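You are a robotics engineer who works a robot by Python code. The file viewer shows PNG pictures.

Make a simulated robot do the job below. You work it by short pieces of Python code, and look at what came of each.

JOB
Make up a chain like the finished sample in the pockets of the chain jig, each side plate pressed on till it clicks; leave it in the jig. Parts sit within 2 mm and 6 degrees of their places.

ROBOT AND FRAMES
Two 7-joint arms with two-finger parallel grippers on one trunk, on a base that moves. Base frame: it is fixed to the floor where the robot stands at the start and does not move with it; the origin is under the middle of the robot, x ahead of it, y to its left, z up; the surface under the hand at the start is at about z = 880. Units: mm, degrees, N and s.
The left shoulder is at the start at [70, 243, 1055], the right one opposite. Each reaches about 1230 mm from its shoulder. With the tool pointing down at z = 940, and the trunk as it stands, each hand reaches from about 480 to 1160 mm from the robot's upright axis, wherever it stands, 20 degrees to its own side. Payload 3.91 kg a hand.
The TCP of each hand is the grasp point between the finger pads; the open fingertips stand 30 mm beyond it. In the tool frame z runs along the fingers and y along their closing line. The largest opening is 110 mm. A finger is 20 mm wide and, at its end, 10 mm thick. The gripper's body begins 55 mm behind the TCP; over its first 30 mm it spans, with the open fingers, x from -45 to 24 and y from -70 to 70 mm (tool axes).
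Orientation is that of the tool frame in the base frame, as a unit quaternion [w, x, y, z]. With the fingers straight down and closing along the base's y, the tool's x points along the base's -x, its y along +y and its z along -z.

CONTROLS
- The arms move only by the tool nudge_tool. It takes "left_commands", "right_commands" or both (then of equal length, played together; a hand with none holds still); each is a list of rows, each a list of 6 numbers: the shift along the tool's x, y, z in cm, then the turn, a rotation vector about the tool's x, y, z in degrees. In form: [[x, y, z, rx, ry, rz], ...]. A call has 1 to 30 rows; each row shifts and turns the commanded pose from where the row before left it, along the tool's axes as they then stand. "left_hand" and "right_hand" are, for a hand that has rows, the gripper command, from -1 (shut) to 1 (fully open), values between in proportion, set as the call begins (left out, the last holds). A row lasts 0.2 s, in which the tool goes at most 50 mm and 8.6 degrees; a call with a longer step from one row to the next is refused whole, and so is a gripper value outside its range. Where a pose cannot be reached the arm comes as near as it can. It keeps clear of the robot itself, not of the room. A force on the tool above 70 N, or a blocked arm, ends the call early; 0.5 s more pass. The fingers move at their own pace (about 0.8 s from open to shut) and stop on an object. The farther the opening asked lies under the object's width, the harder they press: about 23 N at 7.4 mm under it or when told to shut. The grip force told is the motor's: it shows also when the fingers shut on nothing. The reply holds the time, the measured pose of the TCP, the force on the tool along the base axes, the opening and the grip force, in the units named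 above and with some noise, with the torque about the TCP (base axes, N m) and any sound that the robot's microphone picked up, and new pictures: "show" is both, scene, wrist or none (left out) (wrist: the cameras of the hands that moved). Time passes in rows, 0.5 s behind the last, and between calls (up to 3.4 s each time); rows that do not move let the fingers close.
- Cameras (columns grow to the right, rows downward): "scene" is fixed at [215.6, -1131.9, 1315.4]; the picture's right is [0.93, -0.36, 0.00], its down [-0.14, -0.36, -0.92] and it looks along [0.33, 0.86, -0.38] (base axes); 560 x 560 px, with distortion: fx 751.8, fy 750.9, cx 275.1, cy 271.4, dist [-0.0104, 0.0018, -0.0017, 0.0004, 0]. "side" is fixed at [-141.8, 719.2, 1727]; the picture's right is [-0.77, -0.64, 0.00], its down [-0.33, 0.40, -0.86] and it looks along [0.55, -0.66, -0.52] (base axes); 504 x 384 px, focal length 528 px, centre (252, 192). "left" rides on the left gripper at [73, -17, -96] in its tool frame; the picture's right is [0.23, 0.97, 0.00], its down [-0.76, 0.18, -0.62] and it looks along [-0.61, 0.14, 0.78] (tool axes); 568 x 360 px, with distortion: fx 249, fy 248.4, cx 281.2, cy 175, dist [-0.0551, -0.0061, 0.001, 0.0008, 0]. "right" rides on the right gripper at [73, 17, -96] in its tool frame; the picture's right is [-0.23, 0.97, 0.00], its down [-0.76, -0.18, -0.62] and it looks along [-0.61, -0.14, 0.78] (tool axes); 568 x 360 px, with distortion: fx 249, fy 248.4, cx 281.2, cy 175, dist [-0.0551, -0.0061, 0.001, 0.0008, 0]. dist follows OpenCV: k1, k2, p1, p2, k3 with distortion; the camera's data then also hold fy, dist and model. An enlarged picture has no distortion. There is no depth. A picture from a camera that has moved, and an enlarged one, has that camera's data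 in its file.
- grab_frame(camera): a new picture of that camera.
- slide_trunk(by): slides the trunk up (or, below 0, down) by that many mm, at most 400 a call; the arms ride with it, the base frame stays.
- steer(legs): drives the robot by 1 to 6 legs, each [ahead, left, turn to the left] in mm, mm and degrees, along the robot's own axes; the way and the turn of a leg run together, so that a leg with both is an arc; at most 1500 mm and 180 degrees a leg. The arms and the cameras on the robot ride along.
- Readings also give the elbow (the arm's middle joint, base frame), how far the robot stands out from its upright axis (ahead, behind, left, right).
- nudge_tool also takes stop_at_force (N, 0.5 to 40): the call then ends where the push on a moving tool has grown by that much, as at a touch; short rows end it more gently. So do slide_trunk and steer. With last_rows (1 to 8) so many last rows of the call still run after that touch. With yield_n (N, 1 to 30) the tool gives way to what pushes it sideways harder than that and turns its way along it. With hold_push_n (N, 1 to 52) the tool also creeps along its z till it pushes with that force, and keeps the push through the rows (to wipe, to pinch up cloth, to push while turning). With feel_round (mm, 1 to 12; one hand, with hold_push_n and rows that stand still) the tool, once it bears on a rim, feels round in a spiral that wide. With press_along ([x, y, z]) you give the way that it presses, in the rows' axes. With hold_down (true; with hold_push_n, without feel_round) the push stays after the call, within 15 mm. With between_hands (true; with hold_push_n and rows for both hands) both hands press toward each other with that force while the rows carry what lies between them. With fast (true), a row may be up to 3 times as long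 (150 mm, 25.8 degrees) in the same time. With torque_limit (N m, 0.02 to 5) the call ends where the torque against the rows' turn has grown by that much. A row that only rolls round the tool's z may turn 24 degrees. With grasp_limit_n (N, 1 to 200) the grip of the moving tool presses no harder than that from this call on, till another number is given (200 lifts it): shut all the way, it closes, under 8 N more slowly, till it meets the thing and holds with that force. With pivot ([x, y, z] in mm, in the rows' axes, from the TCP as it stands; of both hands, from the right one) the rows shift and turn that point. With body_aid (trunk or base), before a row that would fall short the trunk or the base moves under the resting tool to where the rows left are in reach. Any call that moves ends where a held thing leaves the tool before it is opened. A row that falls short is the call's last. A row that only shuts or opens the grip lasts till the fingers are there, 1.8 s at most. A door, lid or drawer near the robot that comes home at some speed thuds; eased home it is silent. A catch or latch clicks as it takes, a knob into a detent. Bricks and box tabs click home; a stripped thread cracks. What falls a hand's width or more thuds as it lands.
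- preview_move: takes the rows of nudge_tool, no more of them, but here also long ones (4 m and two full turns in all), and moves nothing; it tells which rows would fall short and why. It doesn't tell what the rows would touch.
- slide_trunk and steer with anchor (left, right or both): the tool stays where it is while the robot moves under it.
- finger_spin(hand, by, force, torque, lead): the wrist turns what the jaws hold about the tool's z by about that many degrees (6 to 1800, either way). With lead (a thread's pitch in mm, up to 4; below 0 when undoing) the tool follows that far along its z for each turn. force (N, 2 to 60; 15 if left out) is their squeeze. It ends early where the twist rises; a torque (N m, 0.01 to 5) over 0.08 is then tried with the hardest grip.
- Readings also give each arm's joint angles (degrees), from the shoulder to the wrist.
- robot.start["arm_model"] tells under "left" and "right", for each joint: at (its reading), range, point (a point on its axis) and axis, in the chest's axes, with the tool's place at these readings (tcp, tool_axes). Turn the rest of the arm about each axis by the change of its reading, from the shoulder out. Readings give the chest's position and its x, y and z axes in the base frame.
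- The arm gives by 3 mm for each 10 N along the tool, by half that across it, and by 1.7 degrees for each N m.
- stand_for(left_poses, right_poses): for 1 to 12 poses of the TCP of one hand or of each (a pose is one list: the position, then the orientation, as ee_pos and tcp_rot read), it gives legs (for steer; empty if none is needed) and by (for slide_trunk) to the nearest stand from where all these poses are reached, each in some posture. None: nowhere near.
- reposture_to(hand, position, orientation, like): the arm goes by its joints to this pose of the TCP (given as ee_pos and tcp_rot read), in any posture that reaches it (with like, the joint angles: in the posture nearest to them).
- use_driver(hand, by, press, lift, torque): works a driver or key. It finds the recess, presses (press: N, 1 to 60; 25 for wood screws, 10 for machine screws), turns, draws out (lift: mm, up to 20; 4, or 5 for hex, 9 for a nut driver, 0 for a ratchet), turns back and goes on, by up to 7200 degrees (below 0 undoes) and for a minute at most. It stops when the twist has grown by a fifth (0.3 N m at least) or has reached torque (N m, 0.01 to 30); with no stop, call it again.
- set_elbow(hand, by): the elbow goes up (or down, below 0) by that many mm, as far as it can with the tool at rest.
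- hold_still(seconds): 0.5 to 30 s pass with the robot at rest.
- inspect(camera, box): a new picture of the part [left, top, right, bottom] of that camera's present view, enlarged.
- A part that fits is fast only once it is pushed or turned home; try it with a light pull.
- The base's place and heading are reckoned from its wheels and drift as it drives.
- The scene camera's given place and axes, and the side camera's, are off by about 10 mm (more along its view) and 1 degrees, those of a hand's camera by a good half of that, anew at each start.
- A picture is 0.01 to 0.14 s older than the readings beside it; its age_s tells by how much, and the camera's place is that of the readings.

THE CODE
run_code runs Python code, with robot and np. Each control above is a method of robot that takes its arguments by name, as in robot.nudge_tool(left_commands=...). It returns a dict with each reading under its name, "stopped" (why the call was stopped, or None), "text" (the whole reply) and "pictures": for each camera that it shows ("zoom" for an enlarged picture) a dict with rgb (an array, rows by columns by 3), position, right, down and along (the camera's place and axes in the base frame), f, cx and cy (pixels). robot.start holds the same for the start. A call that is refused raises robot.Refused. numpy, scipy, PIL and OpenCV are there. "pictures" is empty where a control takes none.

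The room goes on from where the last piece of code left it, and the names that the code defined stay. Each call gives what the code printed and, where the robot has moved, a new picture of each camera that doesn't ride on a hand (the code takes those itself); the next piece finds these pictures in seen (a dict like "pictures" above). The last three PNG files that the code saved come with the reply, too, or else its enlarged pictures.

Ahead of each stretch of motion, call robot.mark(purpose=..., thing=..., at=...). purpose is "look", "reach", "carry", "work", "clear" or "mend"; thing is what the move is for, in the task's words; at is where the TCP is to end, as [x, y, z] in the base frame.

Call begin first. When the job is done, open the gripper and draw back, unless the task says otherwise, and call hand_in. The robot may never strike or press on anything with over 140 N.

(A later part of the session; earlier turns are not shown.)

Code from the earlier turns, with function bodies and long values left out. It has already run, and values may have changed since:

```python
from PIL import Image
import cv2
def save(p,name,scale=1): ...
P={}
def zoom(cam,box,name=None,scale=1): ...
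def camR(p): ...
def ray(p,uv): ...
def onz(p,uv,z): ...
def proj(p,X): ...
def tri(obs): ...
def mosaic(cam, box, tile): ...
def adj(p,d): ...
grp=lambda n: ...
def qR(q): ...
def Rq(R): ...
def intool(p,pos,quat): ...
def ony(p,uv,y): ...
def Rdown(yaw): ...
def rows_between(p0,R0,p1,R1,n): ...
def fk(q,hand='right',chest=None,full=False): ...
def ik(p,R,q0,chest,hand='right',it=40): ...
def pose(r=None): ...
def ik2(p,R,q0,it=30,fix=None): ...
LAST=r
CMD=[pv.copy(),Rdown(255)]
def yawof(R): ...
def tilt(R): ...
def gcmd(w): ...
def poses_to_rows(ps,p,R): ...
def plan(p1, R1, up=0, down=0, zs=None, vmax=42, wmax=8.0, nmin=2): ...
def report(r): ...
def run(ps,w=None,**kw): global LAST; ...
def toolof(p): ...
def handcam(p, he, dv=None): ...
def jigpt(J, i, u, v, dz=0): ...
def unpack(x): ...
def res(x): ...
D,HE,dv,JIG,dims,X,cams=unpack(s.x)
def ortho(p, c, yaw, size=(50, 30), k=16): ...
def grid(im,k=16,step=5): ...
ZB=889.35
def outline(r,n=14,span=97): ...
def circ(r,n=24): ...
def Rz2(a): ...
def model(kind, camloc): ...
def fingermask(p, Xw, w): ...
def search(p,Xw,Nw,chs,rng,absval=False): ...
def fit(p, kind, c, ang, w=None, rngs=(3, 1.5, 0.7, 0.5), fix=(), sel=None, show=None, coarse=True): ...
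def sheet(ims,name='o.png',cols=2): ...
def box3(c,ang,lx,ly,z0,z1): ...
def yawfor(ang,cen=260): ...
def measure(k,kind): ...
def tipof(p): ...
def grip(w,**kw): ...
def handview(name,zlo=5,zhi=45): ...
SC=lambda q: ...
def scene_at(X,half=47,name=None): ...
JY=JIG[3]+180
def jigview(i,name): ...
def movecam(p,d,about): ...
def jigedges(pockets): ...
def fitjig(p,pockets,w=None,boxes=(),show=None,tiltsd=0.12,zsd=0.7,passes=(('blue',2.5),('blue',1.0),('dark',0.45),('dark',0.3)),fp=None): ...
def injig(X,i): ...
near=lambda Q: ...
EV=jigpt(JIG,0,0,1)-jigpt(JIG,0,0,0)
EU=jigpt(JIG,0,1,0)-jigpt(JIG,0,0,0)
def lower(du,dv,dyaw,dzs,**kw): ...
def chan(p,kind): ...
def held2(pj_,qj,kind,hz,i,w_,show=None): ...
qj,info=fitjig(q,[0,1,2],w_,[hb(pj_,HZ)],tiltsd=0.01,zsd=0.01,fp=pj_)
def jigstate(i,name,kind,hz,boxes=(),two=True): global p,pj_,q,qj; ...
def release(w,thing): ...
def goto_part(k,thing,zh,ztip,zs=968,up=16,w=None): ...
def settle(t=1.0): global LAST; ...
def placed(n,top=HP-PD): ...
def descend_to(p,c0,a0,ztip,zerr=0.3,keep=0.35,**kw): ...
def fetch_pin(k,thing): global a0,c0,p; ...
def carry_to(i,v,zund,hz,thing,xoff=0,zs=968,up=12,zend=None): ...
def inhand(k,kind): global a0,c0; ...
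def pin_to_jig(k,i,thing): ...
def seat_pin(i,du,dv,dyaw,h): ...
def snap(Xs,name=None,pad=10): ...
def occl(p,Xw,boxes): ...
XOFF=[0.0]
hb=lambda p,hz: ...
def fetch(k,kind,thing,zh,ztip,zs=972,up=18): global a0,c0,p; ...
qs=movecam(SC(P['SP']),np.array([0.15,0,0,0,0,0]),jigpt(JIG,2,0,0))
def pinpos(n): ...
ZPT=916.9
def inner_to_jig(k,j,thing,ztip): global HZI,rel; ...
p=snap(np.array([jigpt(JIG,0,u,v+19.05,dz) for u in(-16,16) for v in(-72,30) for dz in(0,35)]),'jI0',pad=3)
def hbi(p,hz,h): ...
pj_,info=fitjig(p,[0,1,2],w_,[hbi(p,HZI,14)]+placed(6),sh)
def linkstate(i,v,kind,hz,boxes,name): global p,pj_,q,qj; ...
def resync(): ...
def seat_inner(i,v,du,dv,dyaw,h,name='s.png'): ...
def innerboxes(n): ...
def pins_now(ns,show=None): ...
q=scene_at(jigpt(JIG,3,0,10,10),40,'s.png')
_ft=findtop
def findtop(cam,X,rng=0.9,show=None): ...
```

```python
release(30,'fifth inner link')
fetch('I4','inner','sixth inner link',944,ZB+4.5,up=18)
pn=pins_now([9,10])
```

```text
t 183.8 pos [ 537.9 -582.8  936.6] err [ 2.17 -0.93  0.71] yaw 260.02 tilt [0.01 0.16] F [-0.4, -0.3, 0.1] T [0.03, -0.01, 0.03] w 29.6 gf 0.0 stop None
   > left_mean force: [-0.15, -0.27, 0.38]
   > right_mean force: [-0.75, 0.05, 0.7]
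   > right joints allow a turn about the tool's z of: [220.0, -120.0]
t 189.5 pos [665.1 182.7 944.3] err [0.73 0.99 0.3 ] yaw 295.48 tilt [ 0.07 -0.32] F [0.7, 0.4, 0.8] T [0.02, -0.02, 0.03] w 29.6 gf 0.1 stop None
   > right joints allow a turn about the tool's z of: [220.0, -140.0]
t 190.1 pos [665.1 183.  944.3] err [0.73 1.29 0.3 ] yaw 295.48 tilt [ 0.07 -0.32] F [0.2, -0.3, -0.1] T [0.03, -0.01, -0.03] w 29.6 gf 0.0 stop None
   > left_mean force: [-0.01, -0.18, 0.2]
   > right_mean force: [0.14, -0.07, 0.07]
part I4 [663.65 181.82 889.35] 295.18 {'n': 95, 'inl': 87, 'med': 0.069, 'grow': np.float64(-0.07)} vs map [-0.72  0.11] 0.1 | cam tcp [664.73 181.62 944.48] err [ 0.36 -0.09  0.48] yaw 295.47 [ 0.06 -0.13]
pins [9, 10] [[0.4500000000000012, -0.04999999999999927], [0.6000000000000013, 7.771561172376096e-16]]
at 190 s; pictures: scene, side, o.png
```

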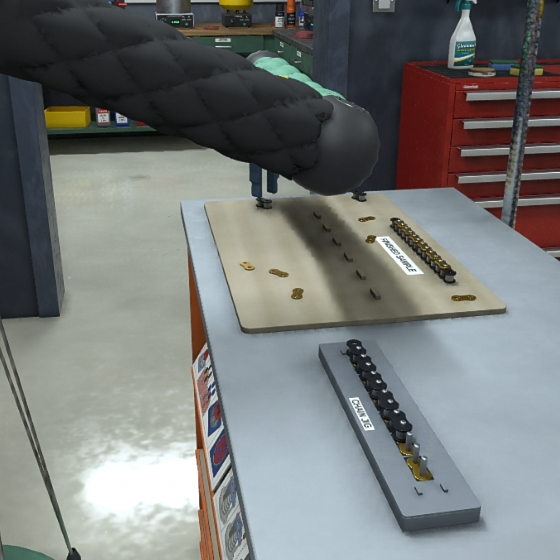

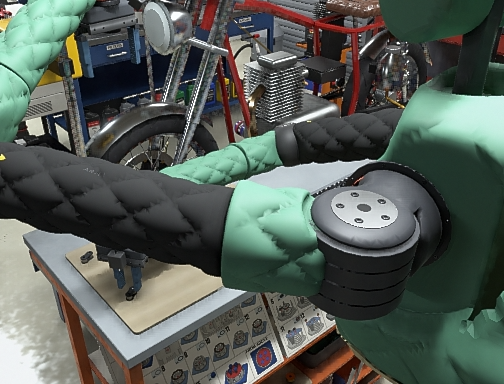

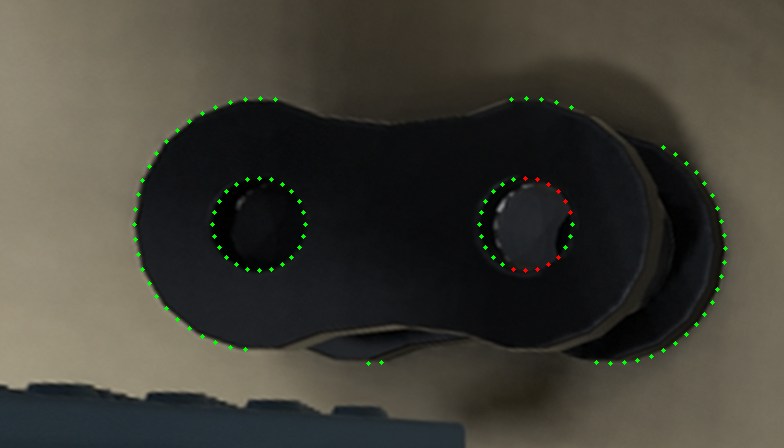

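```python
inner_to_jig('I4',5,'sixth inner link onto pins 10 and 11',ZB+4.5)
out=linkstate(5,19.05,'inner',HZI,placed(6)+innerboxes(5),'jI5')
save(p,'j.png')
```

```text
t 191.2 pos [662.1 180.8 923.5] err [-1.42 -1.07 -0.05] yaw 294.75 tilt [0.22 0.13] F [-0.4, -0.3, -0.3] T [0.0, 0.0, -0.02] w 29.6 gf 0.1 stop None
   > right joints allow a turn about the tool's z of: [220.0, -140.0]
t 192.0 pos [661.9 181.1 923.8] err [-1.62 -0.77  0.25] yaw 294.75 tilt [0.06 0.1 ] F [0.0, 0.1, 0.4] T [0.0, -0.01, 0.0] w 17.7 gf 22.7 stop None
   > left_mean force: [-0.39, -0.16, 0.02]
   > right_mean force: [0.01, 0.11, 0.08]
   > right joints allow a turn about the tool's z of: [220.0, -140.0]
in hand [-0.8  -0.07 34.51] {'n': 35, 'inl': 28, 'med': 0.051, 'grow': np.float64(-0.04)}
t 197.9 pos [ 532.1 -620.   962.7] err [ 2.3  -1.38  0.29] yaw 260.02 tilt [0. 0.] F [0.1, 1.3, -0.6] T [0.01, -0.03, 0.0] w 17.7 gf 23.4 stop None
   > right joints allow a turn about the tool's z of: [220.0, -110.0]
t 199.2 pos [ 532.1 -619.9  953.7] err [ 2.3  -1.28 -0.26] yaw 260.02 tilt [0. 0.] F [-0.6, -0.4, -0.6] T [0.02, -0.01, -0.02] w 17.7 gf 23.5 stop None
   > right joints allow a turn about the tool's z of: [220.0, -110.0]
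t 199.7 pos [ 532.1 -619.8  953.7] err [ 2.3  -1.18 -0.26] yaw 260.02 tilt [0. 0.] F [0.6, 0.6, -1.0] T [0.01, 0.03, 0.04] w 17.7 gf 23.2 stop None
   > left_mean force: [0.16, 0.3, 0.24]
   > right_mean force: [0.08, -0.03, -0.24]
{'n': 27, 'med': 0.024, 'd': [-0.44, -0.33, -0.1, 0.0, -0.0, -0.15], 'grow': 0.03} 
 tip in jig [ 1.5  -1.56 26.4 ] minus cmd [ 2.4  -0.5   0.18] dyaw -0.09 [0.16 0.16]
    {'n': 38, 'inl': 24, 'med': 0.077, 'grow': np.float64(-0.05)} [ 1.6  -0.67 21.89] in tool [-0.87 -0.09 34.51]
    {'n': 39, 'inl': 35, 'med': 0.062, 'grow': np.float64(-0.11)} [ 1.82  0.78 21.89] in tool [-2.32 -0.31 34.51]
  two-view: hz 32.79 hand [ 1.32 -1.56 23.61] scene [ 0.84 -1.56 23.61]  pin top 19.16137000812978
at 200 s; pictures: scene, side, h.png, o.png, j.png
```

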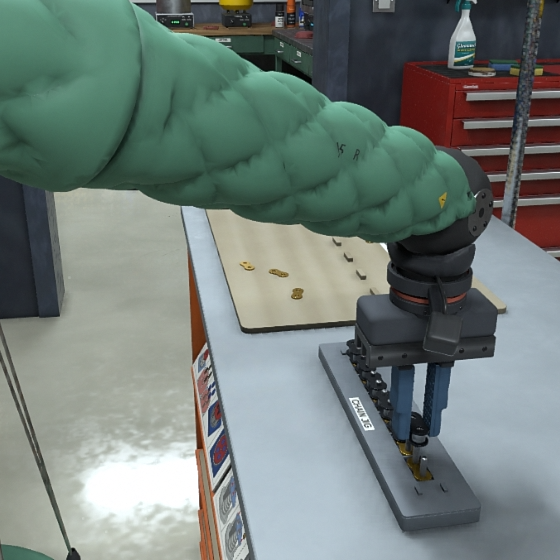

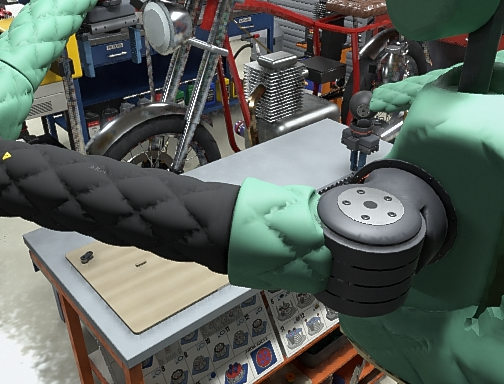

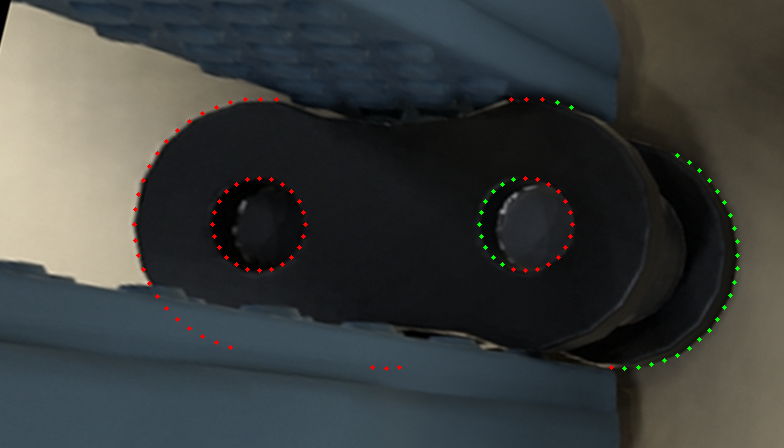

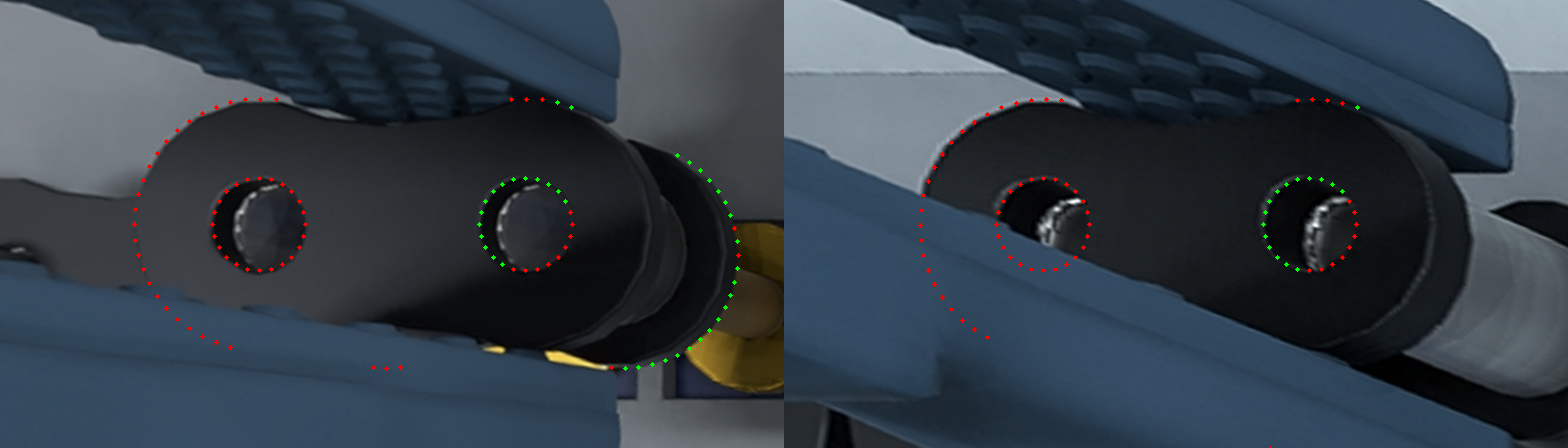

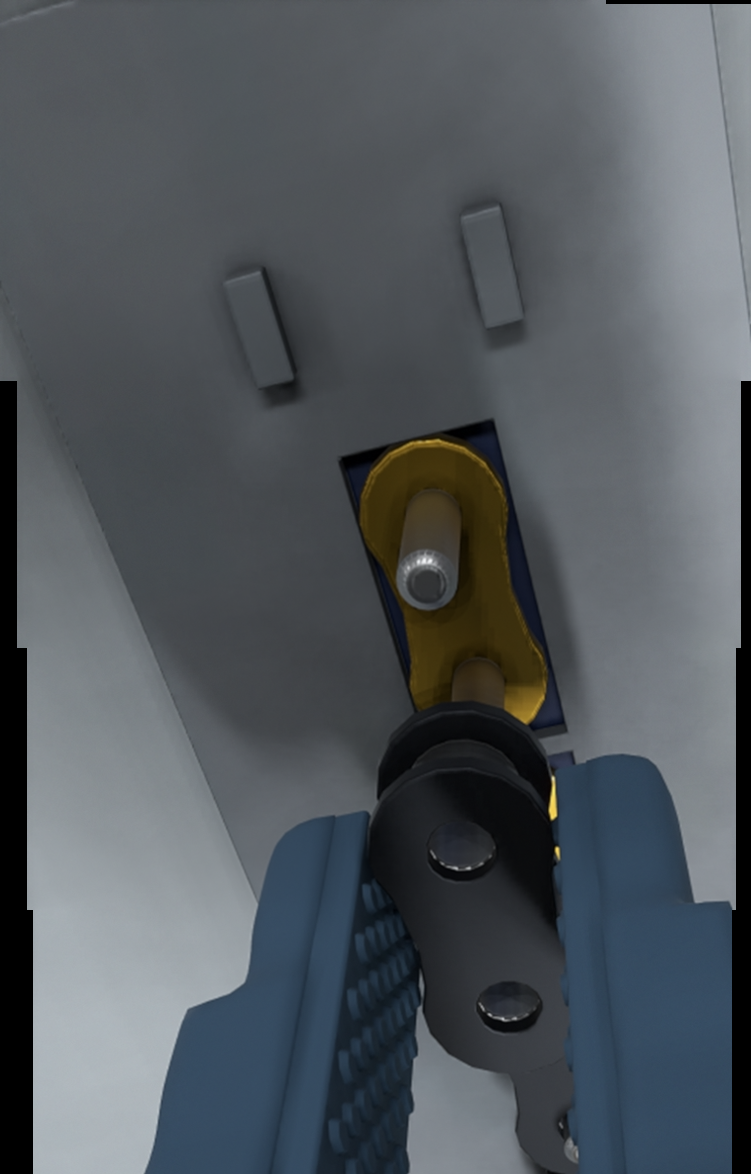

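```python
sh=[]
print('pin 11 by hand cam',_ft(pj_,np.r_[pinpos(11)[:2],ZPT],2.0,sh), 'scene',pins_now([11],sh))
ims=[]
for cam in(pj_,qs):
    ims.append(grid(ortho(cam,jigpt(JIG,5,0,-28.575,2.75),JIG[3],(30,36),22),22,2))
    ims.append(grid(ortho(cam,jigpt(JIG,5,0,-17.775,0),JIG[3],(16,36),22),22,2))
Image.fromarray(np.hstack(ims)).save('j.png'); sheet(sh)
```

```text
pins [11] [[0.5000000000000012, -0.49999999999999967]]
pin 11 by hand cam [-0.2 -1.1] scene [[ 0.5 -0.5]]
at 200 s; pictures: o.png
```

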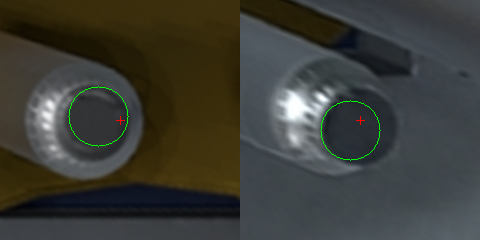

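View /workdir/runs/start0/j.png

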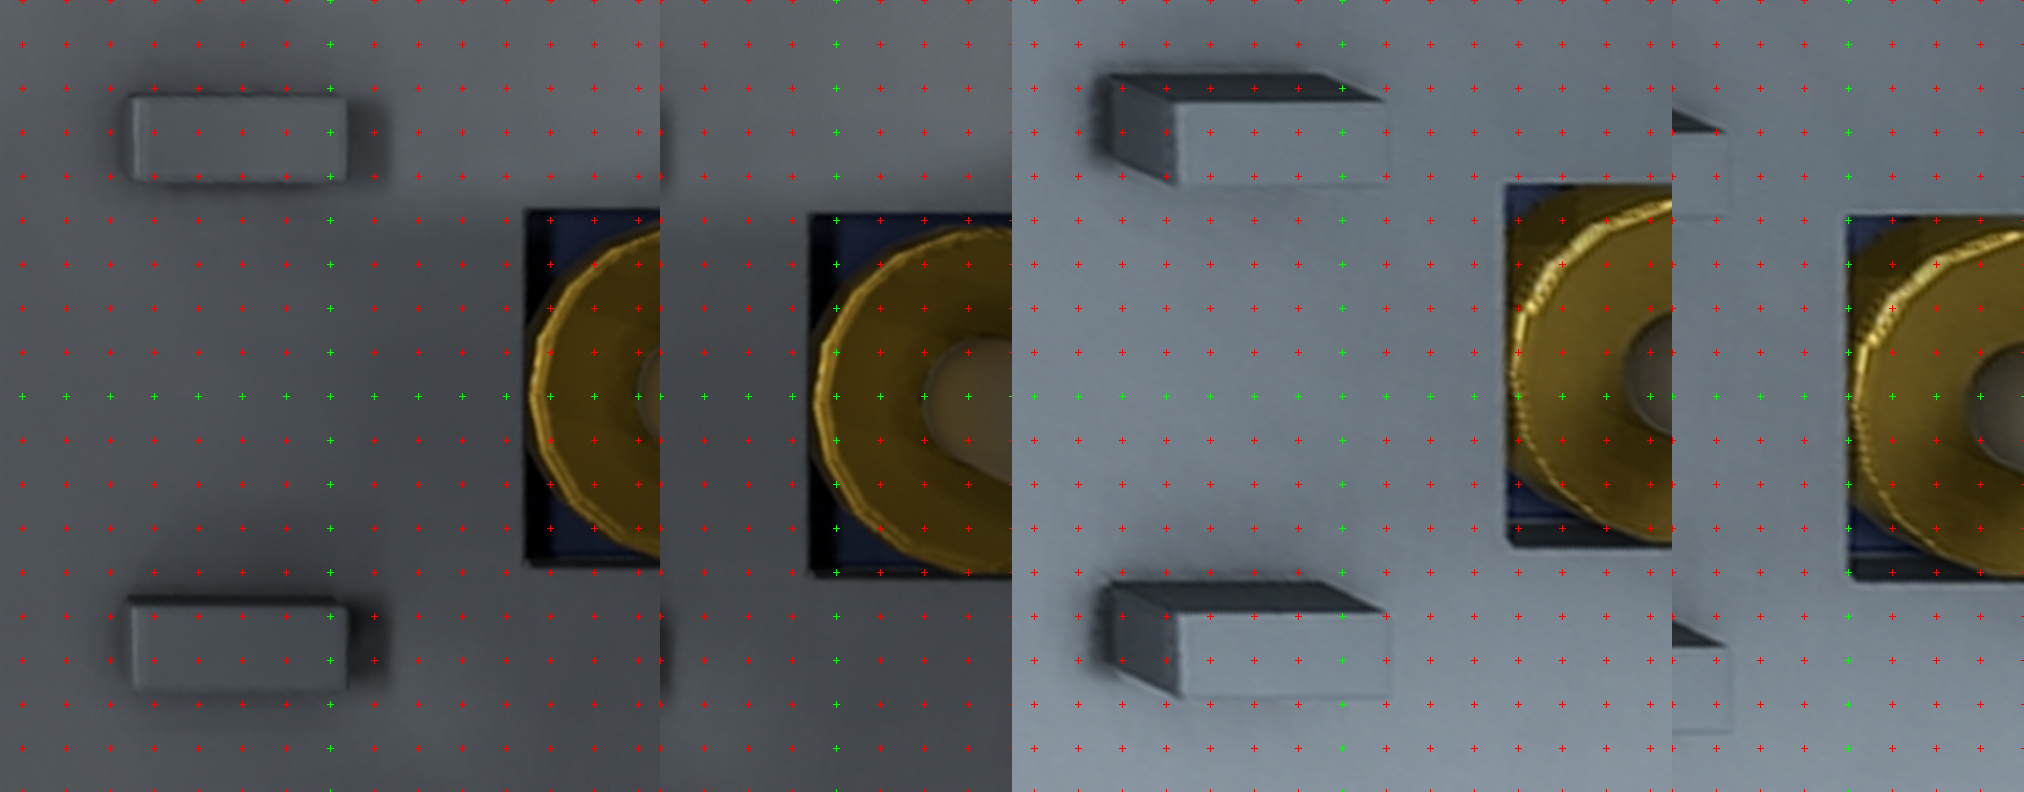

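```python
_fj=fitjig
def fitjig(p,pockets,w=None,boxes=(),show=None,**kw):
    if 'tp' in p: p=movecam(p,np.array([0.5,0.8,-0.2,0,0,0]),tipof(p))
    kw.setdefault('passes',(('dark',1.8),('dark',0.8),('dark',0.45),('dark',0.3)))
    return _fj(p,pockets,w,boxes,show,**kw)
out=linkstate(5,19.05,'inner',HZI,placed(6)+innerboxes(5),'jI5')
```

```text
{'n': 36, 'med': 0.028, 'd': [-0.74, 0.15, -0.14, -0.01, -0.0, -0.05], 'grow': 0.03} 
 tip in jig [ 1.48 -0.26 26.15] minus cmd [ 2.38  0.8  -0.07] dyaw 0.00 [0.16 0.15]
    {'n': 38, 'inl': 25, 'med': 0.068, 'grow': np.float64(-0.04)} [ 1.58  0.63 21.64] in tool [-0.87 -0.09 34.51]
    {'n': 40, 'inl': 33, 'med': 0.067, 'grow': np.float64(-0.1)} [ 1.96  1.12 21.64] in tool [-1.37 -0.47 34.51]
  two-view: hz 33.93 hand [ 1.49  0.33 22.22] scene [ 1.63  0.33 22.22]  pin top 19.16137000812978
at 200 s; pictures: o.png
```

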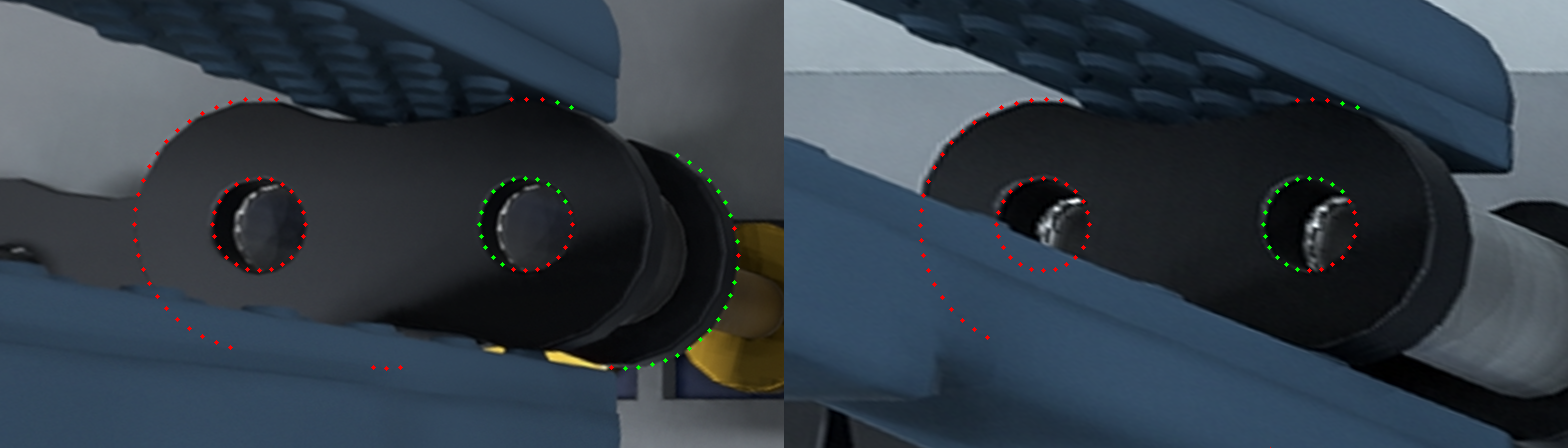

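```python
seat_inner(5,19.05,-1.15,-0.45,0,22.0)
```

```text
t 202.3 pos [ 530.4 -619.   931.7] err [ 1.81 -0.13  0.34] yaw 260.02 tilt [0. 0.] F [-0.3, 0.1, 1.3] T [0.04, -0.01, 0.0] w 17.7 gf 23.5 stop None
   > left_mean force: [-0.08, -0.27, -0.12]
   > right_mean force: [-0.43, -0.17, 0.91]
   > right joints allow a turn about the tool's z of: [220.0, -110.0]
at 202 s; pictures: scene, side, s.png
```

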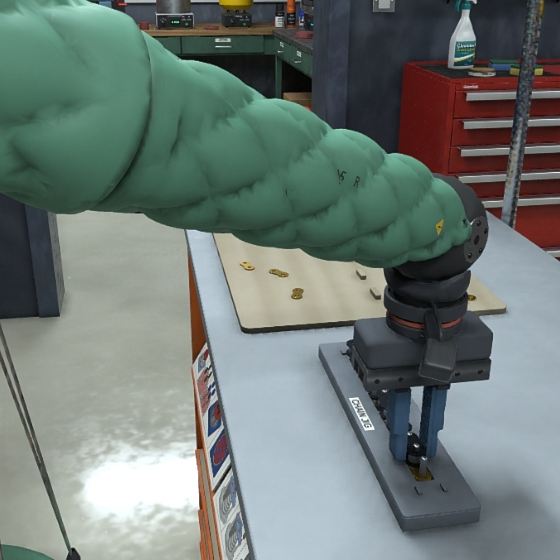

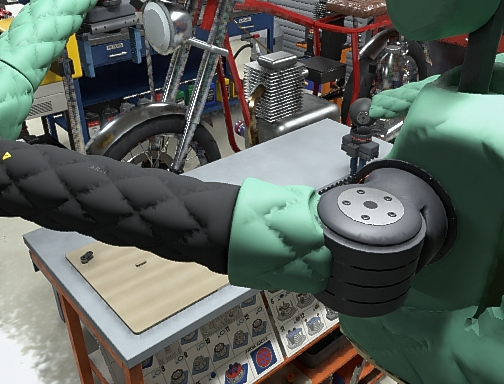

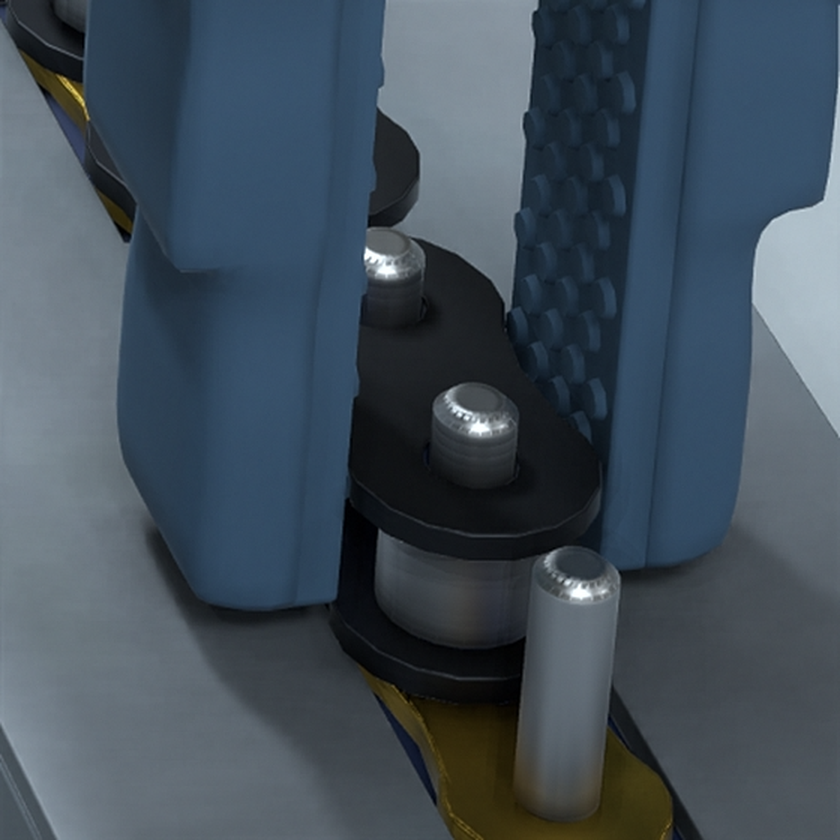

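```python
_je=jigedges; _ch2=chan
def chan(p,kind):
    if kind=='bright':
        if '_bright' not in p: p['_bright']=-2.5*_ch2(p,'dark')
        return p['_bright']
    return _ch2(p,kind)
def nubedges():
    Xs=[];Ns=[]
    for s_ in(1,-1):
        for v in np.linspace(-35,-27.6,9):
            Xs+=[jigpt(JIG,5,s_*9.7,v,2.75),jigpt(JIG,5,s_*13.5,v,2.75)]; Ns+=[-s_*EU,s_*EU]
        for u in np.linspace(10.3,12.9,6):
            Xs+=[jigpt(JIG,5,s_*u,-36.15,2.75),jigpt(JIG,5,s_*u,-26.55,2.75)]; Ns+=[-EV,EV]
    return np.array(Xs),np.array(Ns)
def fitnubs(p,w,boxes,show=None):
    Xs,Ns=nubedges(); q=movecam(p,np.array([0.3,0.8,-0.2,0,0,0]),tipof(p)); chan(q,'bright')
    for rg in(1.6,0.8,0.4):
        ok=~occl(q,Xs,boxes)&~fingermask(q,Xs,w); off,st_=search(q,Xs,Ns,['bright']*len(Xs),rg); ok&=st_>0.25; wt=ok*1.0
        A=np.c_[Ns[:,:2],np.ones(len(Xs))]
        for _ in range(8):
            d=np.linalg.solve(A.T@(A*wt[:,None])+np.diag([1e-3,1e-3,3]),A.T@(wt*off)); e=off-A@d; wt=ok/(1+(e/0.15)**2)
        q=movecam(q,np.r_[-d[:2],0,0,0,0],tipof(q))
    if show is not None:
        im=np.ascontiguousarray(p['rgb'].copy())
        for uv,o_ in zip(proj(q,Xs),ok): cv2.circle(im,(int(round(uv[0])),int(round(uv[1]))),1,(0,255,0) if o_ else (255,0,0),-1)
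        show.append(im)
    return q,dict(n=int(ok.sum()),med=round(float(np.median(np.abs(e[ok]))),3),d=(q['tp']-p['tp']).round(2).tolist())
q_,inf=fitnubs(p,17.7,[]); print('check on the last picture',inf,injig(tipof(q_),5)-[0,19.05,0])
release(30,'sixth inner link')
fetch('I7','inner','seventh inner link',944,ZB+4.5,up=20)
pn=pins_now([11])
```

```text
check on the last picture {'n': 60, 'med': 0.045, 'd': [-0.2, 1.03, -0.2]} [ 1.5  -0.17 26.29]
t 203.1 pos [ 530.7 -619.3  931. ] err [ 2.11 -0.43 -0.36] yaw 260.02 tilt [0. 0.] F [0.0, 0.5, 0.3] T [0.04, -0.04, 0.01] w 29.5 gf 0.1 stop None
   > left_mean force: [0.11, -0.16, 0.27]
   > right_mean force: [-0.02, 0.23, 0.55]
   > right joints allow a turn about the tool's z of: [220.0, -110.0]
t 209.3 pos [856.4 164.5 942.8] err [-1.01 -1.07 -1.2 ] yaw 283.23 tilt [ 0.25 -0.05] F [-0.1, 0.1, 0.0] T [0.0, 0.02, 0.01] w 29.5 gf 0.0 stop None
   > right joints allow a turn about the tool's z of: [240.0, -130.0]
t 209.8 pos [856.3 164.7 942.7] err [-1.11 -0.87 -1.3 ] yaw 283.23 tilt [ 0.18 -0.14] F [0.0, 0.2, -0.2] T [0.01, -0.01, -0.01] w 29.5 gf 0.1 stop None
   > left_mean force: [0.0, 0.25, 0.0]
   > right_mean force: [0.28, -0.41, -0.15]
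part I7 [855.87 165.33 889.35] 282.26 {'n': 94, 'inl': 81, 'med': 0.092, 'grow': np.float64(-0.17)} vs map [-1.54 -0.25] -0.9 | cam tcp [856.48 165.07 943.27] err [-0.93 -0.5  -0.73] yaw 283.22 [0.22 0.1 ]
pins [11] [[0.4500000000000012, 0.250000000000001]]
at 210 s; pictures: scene, side, o.png
```

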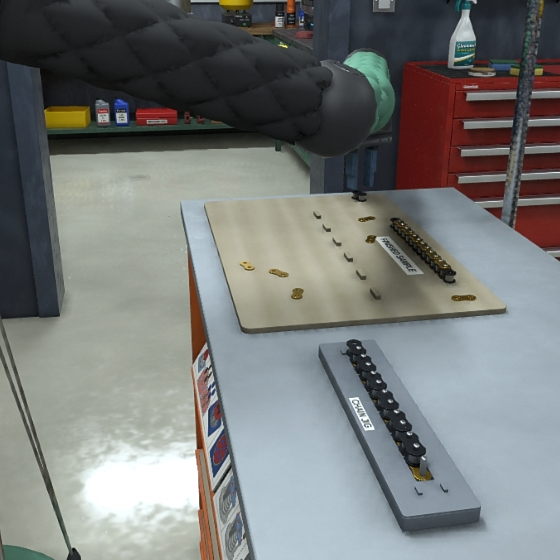

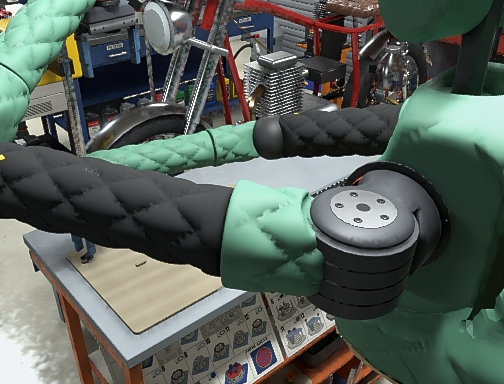

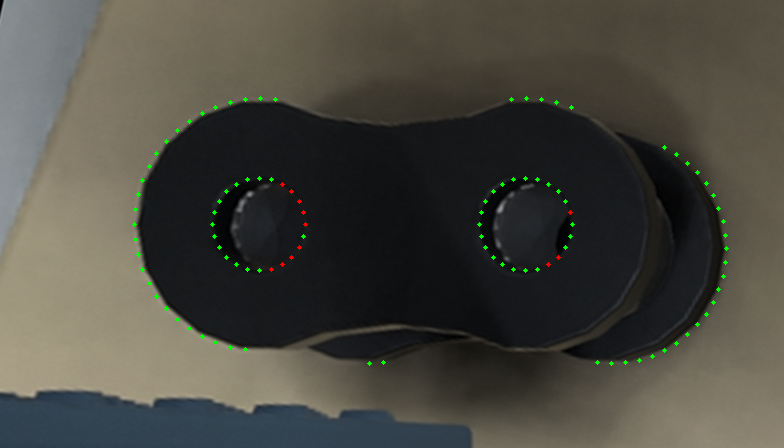

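```python
def linkstate(i,v,kind,hz,boxes,name,nubs=False):
    global p,pj_,qj,q
    p=snap(np.array([jigpt(JIG,i,u,vv+v,dz) for u in(-16,16) for vv in(-72,30) for dz in(0,35)]),name,pad=3); w_=LAST['right_gripper_width']
    pks=[k for k in range(i-1,i+3) if 0<=k<6]; shj=[]; bx=[hbi(p,hz,14 if kind=='inner' else 2.5)]+list(boxes)
    if nubs: pj_,info=fitnubs(p,w_,bx,shj)
    else: pj_,info=fitjig(p,pks,w_,bx,shj)
    sheet(shj,'j.png')
    t=injig(tipof(pj_),i); cm=injig(CMD[0]-[0,0,30],i)
    print(info,'\n tip in jig',t-[0,v,0],'minus cmd',t-cm,'dyaw %.2f'%(yawof(pj_['tR'])-JY),tilt(pj_['tR']))
    q=scene_at(jigpt(JIG,i,0,v,18),47); qj=movecam(q,np.array([0.15,0,0,0,0,0]),jigpt(JIG,i,0,0))
    out=[];sh=[]
    for dz in(-1,0,1):
        c1=pj_['tp']+pj_['tR']@[XOFF[0],0,hz+dz]; row=[]
        for cam in(pj_,qj):
            cam['injig']=True; chan(cam,'gold'); chan(cam,'dark')
            c2,a2,inf=fit(dict(cam,tp=pj_['tp'],tR=pj_['tR']),kind,c1,yawof(pj_['tR']),w=w_,fix=('ang',),sel=near,coarse=False,rngs=(2,1,0.5) if cam is pj_ else (3,1.2,0.5),show=sh if dz==0 else None)
            row.append(injig(c2,i)-[0,v,0])
            if dz==0: print('   ',inf,row[-1],'in tool',pj_['tR'].T@(c2-pj_['tp']))
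        out.append(row)
    out=np.array(out); d=out[:,0,1]-out[:,1,1]; k=np.polyfit([-1,0,1],d,1); t=-k[1]/k[0]
    print('  two-view: hz',round(hz+t,2),'hand',out[1,0]+t*(out[2,0]-out[0,0])/2,'scene',out[1,1]+t*(out[2,1]-out[0,1])/2,' pin top',ZPT-JIG[2])
    sheet(sh); return out
inner_to_jig('I7',6,'seventh inner link onto the last pin',ZB+5)
out=linkstate(5,-19.05,'inner',HZI,[],'jI6',nubs=True)
```

```text
t 211.7 pos [855.7 167.7 924.5] err [-0.46  2.22  0.45] yaw 282.50 tilt [ 0.09 -0.07] F [-0.4, 0.0, -0.1] T [-0.01, 0.0, 0.01] w 29.5 gf 0.1 stop None
   > right joints allow a turn about the tool's z of: [240.0, -130.0]
t 212.5 pos [855.4 167.2 924.6] err [-0.76  1.72  0.55] yaw 282.50 tilt [ 0.02 -0.16] F [0.8, -0.3, 0.2] T [0.01, 0.0, 0.0] w 17.5 gf 23.6 stop None
   > left_mean force: [0.1, -0.05, 0.0]
   > right_mean force: [-0.16, -0.08, 0.12]
   > right joints allow a turn about the tool's z of: [240.0, -130.0]
in hand [ 0.62  0.07 34.99] {'n': 43, 'inl': 37, 'med': 0.053, 'grow': np.float64(-0.08)}
t 218.9 pos [ 524.  -654.8  962.5] err [ 0.54 -0.05 -0.39] yaw 260.35 tilt [-0.18 -0.15] F [0.5, 0.4, -0.3] T [-0.02, -0.01, 0.0] w 17.5 gf 22.4 stop None
   > right joints allow a turn about the tool's z of: [230.0, -110.0]
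t 220.5 pos [ 526.4 -654.1  954.2] err [ 2.94  0.65 -0.24] yaw 260.35 tilt [-0.18 -0.15] F [0.5, 0.1, -0.9] T [0.01, -0.03, -0.01] w 17.5 gf 22.8 stop None
   > right joints allow a turn about the tool's z of: [230.0, -110.0]
t 221.0 pos [ 526.4 -654.2  954.2] err [ 2.94  0.55 -0.24] yaw 260.34 tilt [-0.09 -0.07] F [0.0, -0.9, 0.0] T [0.0, -0.01, 0.01] w 17.5 gf 22.6 stop None
   > left_mean force: [0.09, -0.02, 0.0]
   > right_mean force: [0.15, -0.01, -0.27]
{'n': 52, 'med': 0.049, 'd': [-0.4, 0.6, -0.2]} 
 tip in jig [ 1.71  1.49 26.73] minus cmd [2.61 1.12 0.03] dyaw 0.35 [0.05 0.03]
    {'n': 42, 'inl': 28, 'med': 0.075, 'grow': np.float64(-0.07)} [ 1.7   0.9  21.74] in tool [ 0.6   0.02 34.99]
    {'n': 42, 'inl': 36, 'med': 0.051, 'grow': np.float64(-0.13)} [ 1.63  0.52 21.74] in tool [ 0.97  0.09 34.99]
  two-view: hz 35.49 hand [ 1.78  1.15 21.24] scene [ 1.92  1.15 21.24]  pin top 19.16137000812978
at 221 s; pictures: scene, side, h.png, j.png, o.png
```

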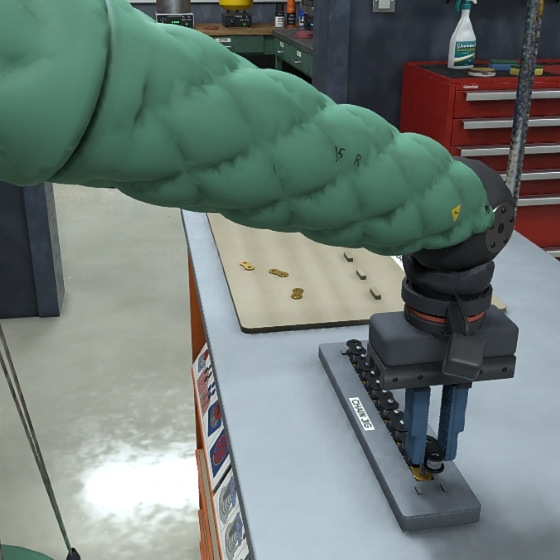

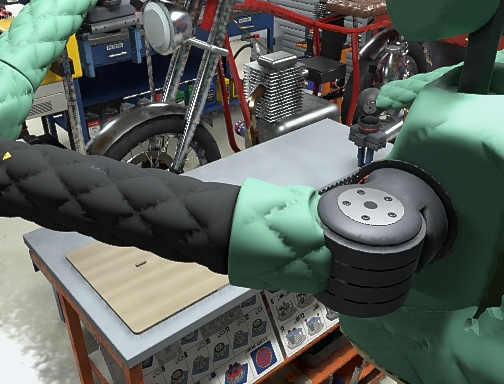

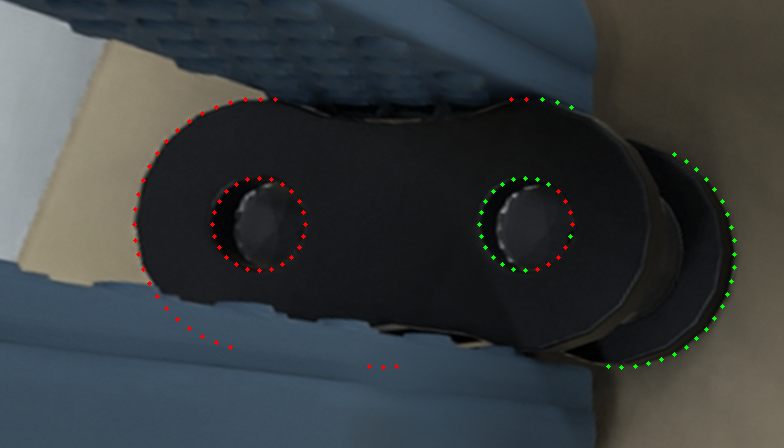

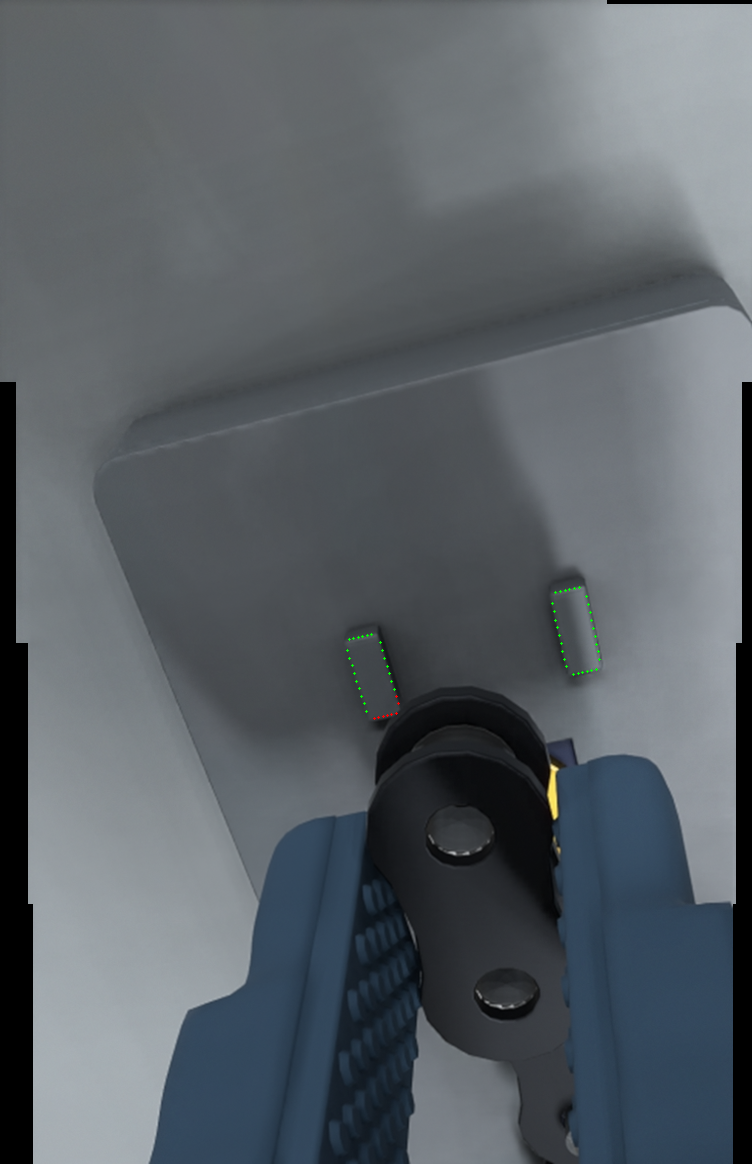

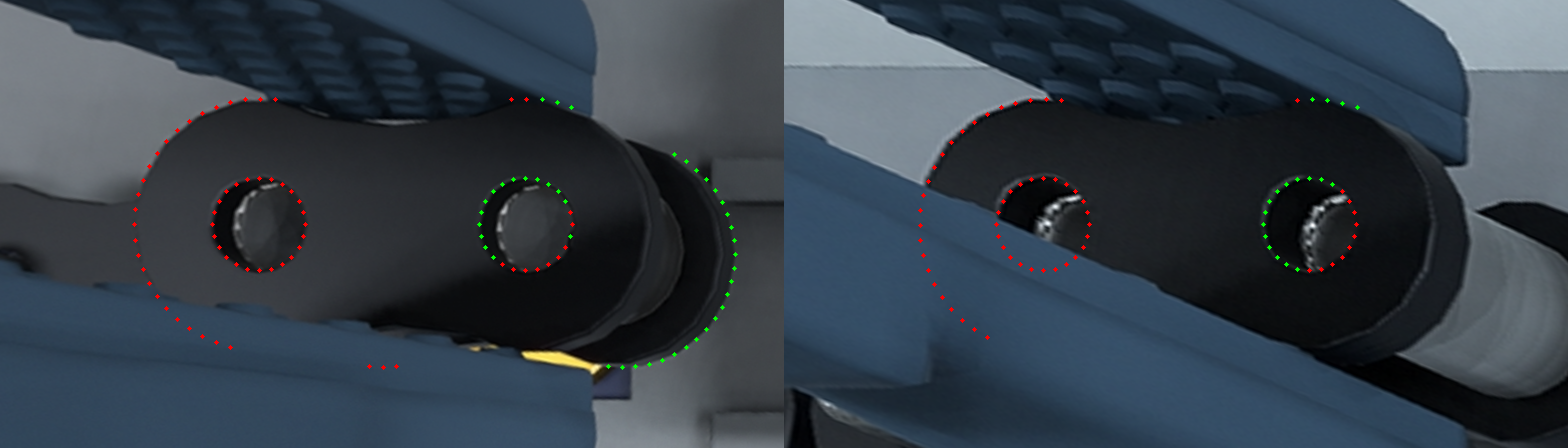

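```python
seat_inner(5,-19.05,-1.45,-0.9,-0.2,21.5)
```

```text
t 223.6 pos [ 525.2 -655.7  934.4] err [ 3.32 -0.32  2.06] yaw 260.35 tilt [-0.18 -0.15] F [-0.7, 1.8, 4.4] T [0.03, 0.03, -0.04] w 17.5 gf 22.6 stop None
   > left_mean force: [-0.37, 0.16, 0.62]
   > right_mean force: [0.0, 1.38, 3.94]
   > right joints allow a turn about the tool's z of: [230.0, -110.0]
at 224 s; pictures: scene, side, s.png
```

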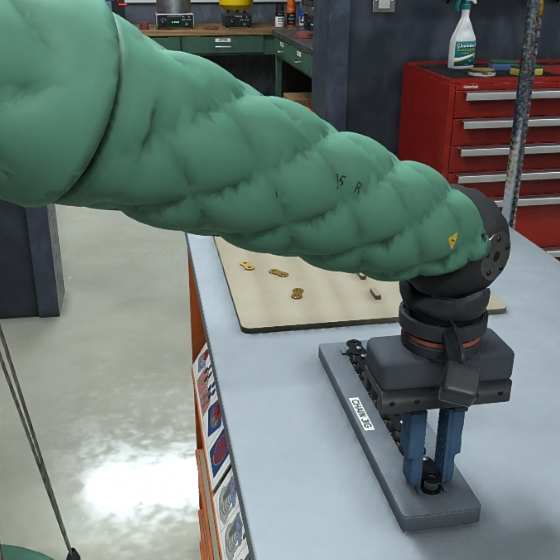

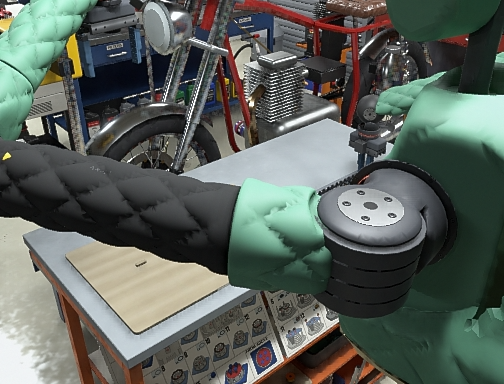

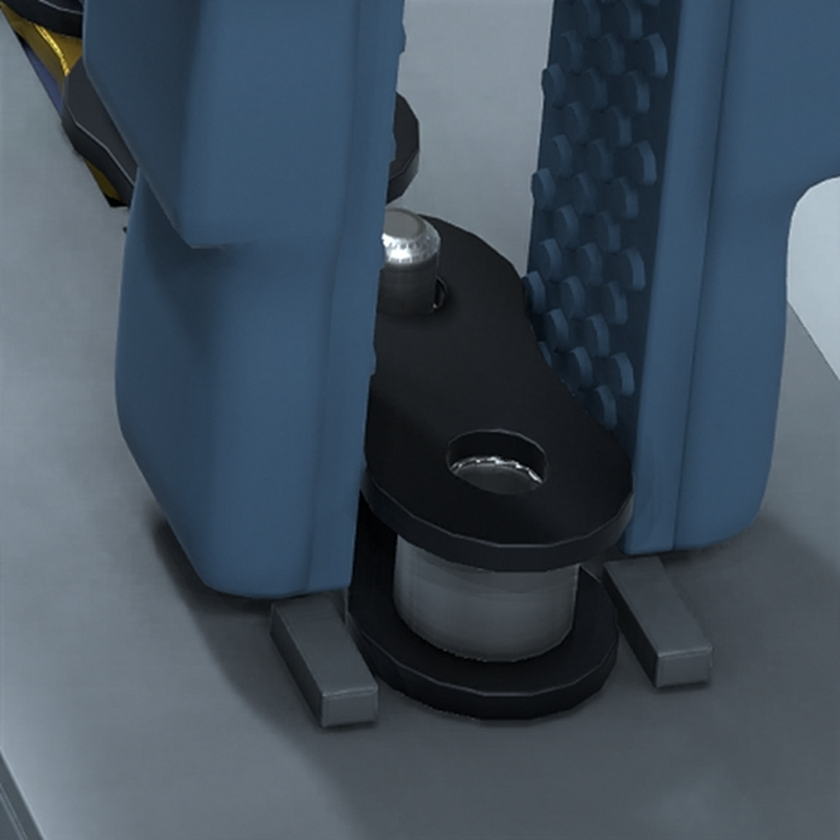

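```python
release(27,'seventh inner link')
fetch('S3','side','first side plate',931,ZB+0.3,up=20)
m=mosaic('scene',[325,325,465,510],(94,94)); m.pop('tiles'); P['SP2']=m; save(m,'s.png')
qs=movecam(SC(m),np.array([0.15,0,0,0,0,0]),jigpt(JIG,2,0,0))
sh=[]; PO=np.array([findtop(qs,np.r_[pinpos(n)[:2],ZPT],show=sh) for n in range(12)]); print(PO.T); sheet(sh,'j.png',cols=6)
```

```text
t 224.6 pos [ 524.9 -655.7  934.5] err [ 3.02 -0.32  2.16] yaw 260.35 tilt [-0.25 -0.06] F [-1.1, -0.2, -0.4] T [0.01, -0.02, -0.01] w 26.8 gf 0.0 stop None
   > left_mean force: [-0.12, -0.45, -0.1]
   > right_mean force: [-0.38, 0.07, 0.33]
   > right joints allow a turn about the tool's z of: [230.0, -110.0]
t 228.1 pos [ 573.7 -222.7  930.6] err [ 0.01 -0.5  -0.4 ] yaw 243.09 tilt [-0.2  -0.12] F [0.2, -0.9, 0.4] T [0.01, -0.02, 0.01] w 26.8 gf 0.1 stop None
   > right joints allow a turn about the tool's z of: [180.0, -180.0]
t 228.6 pos [ 573.3 -223.   930.8] err [-0.39 -0.8  -0.2 ] yaw 243.09 tilt [-0.1  -0.06] F [0.3, -0.1, 0.0] T [0.05, 0.02, 0.02] w 26.8 gf 0.0 stop None
   > left_mean force: [-0.18, 0.17, -0.34]
   > right_mean force: [-0.04, -0.27, 0.17]
part S3 [ 571.53 -222.7   889.35] 242.61 {'n': 106, 'inl': 102, 'med': 0.043, 'grow': np.float64(-0.01)} vs map [-2.16 -0.5 ] -0.2 | cam tcp [ 573.35 -223.8   931.46] err [-0.35 -1.6   0.46] yaw 242.98 [-0.03  0.03]
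[[ 0.3   0.35  0.35  0.3   0.05  0.5   0.3   0.5   0.25  0.05  0.    0.2 ]
 [ 0.3   0.25  0.15  0.15  0.05  0.1  -0.45 -0.1  -0.3  -0.15 -0.3  -0.4 ]]
at 229 s; pictures: scene, side, o.png, s.png, j.png
```

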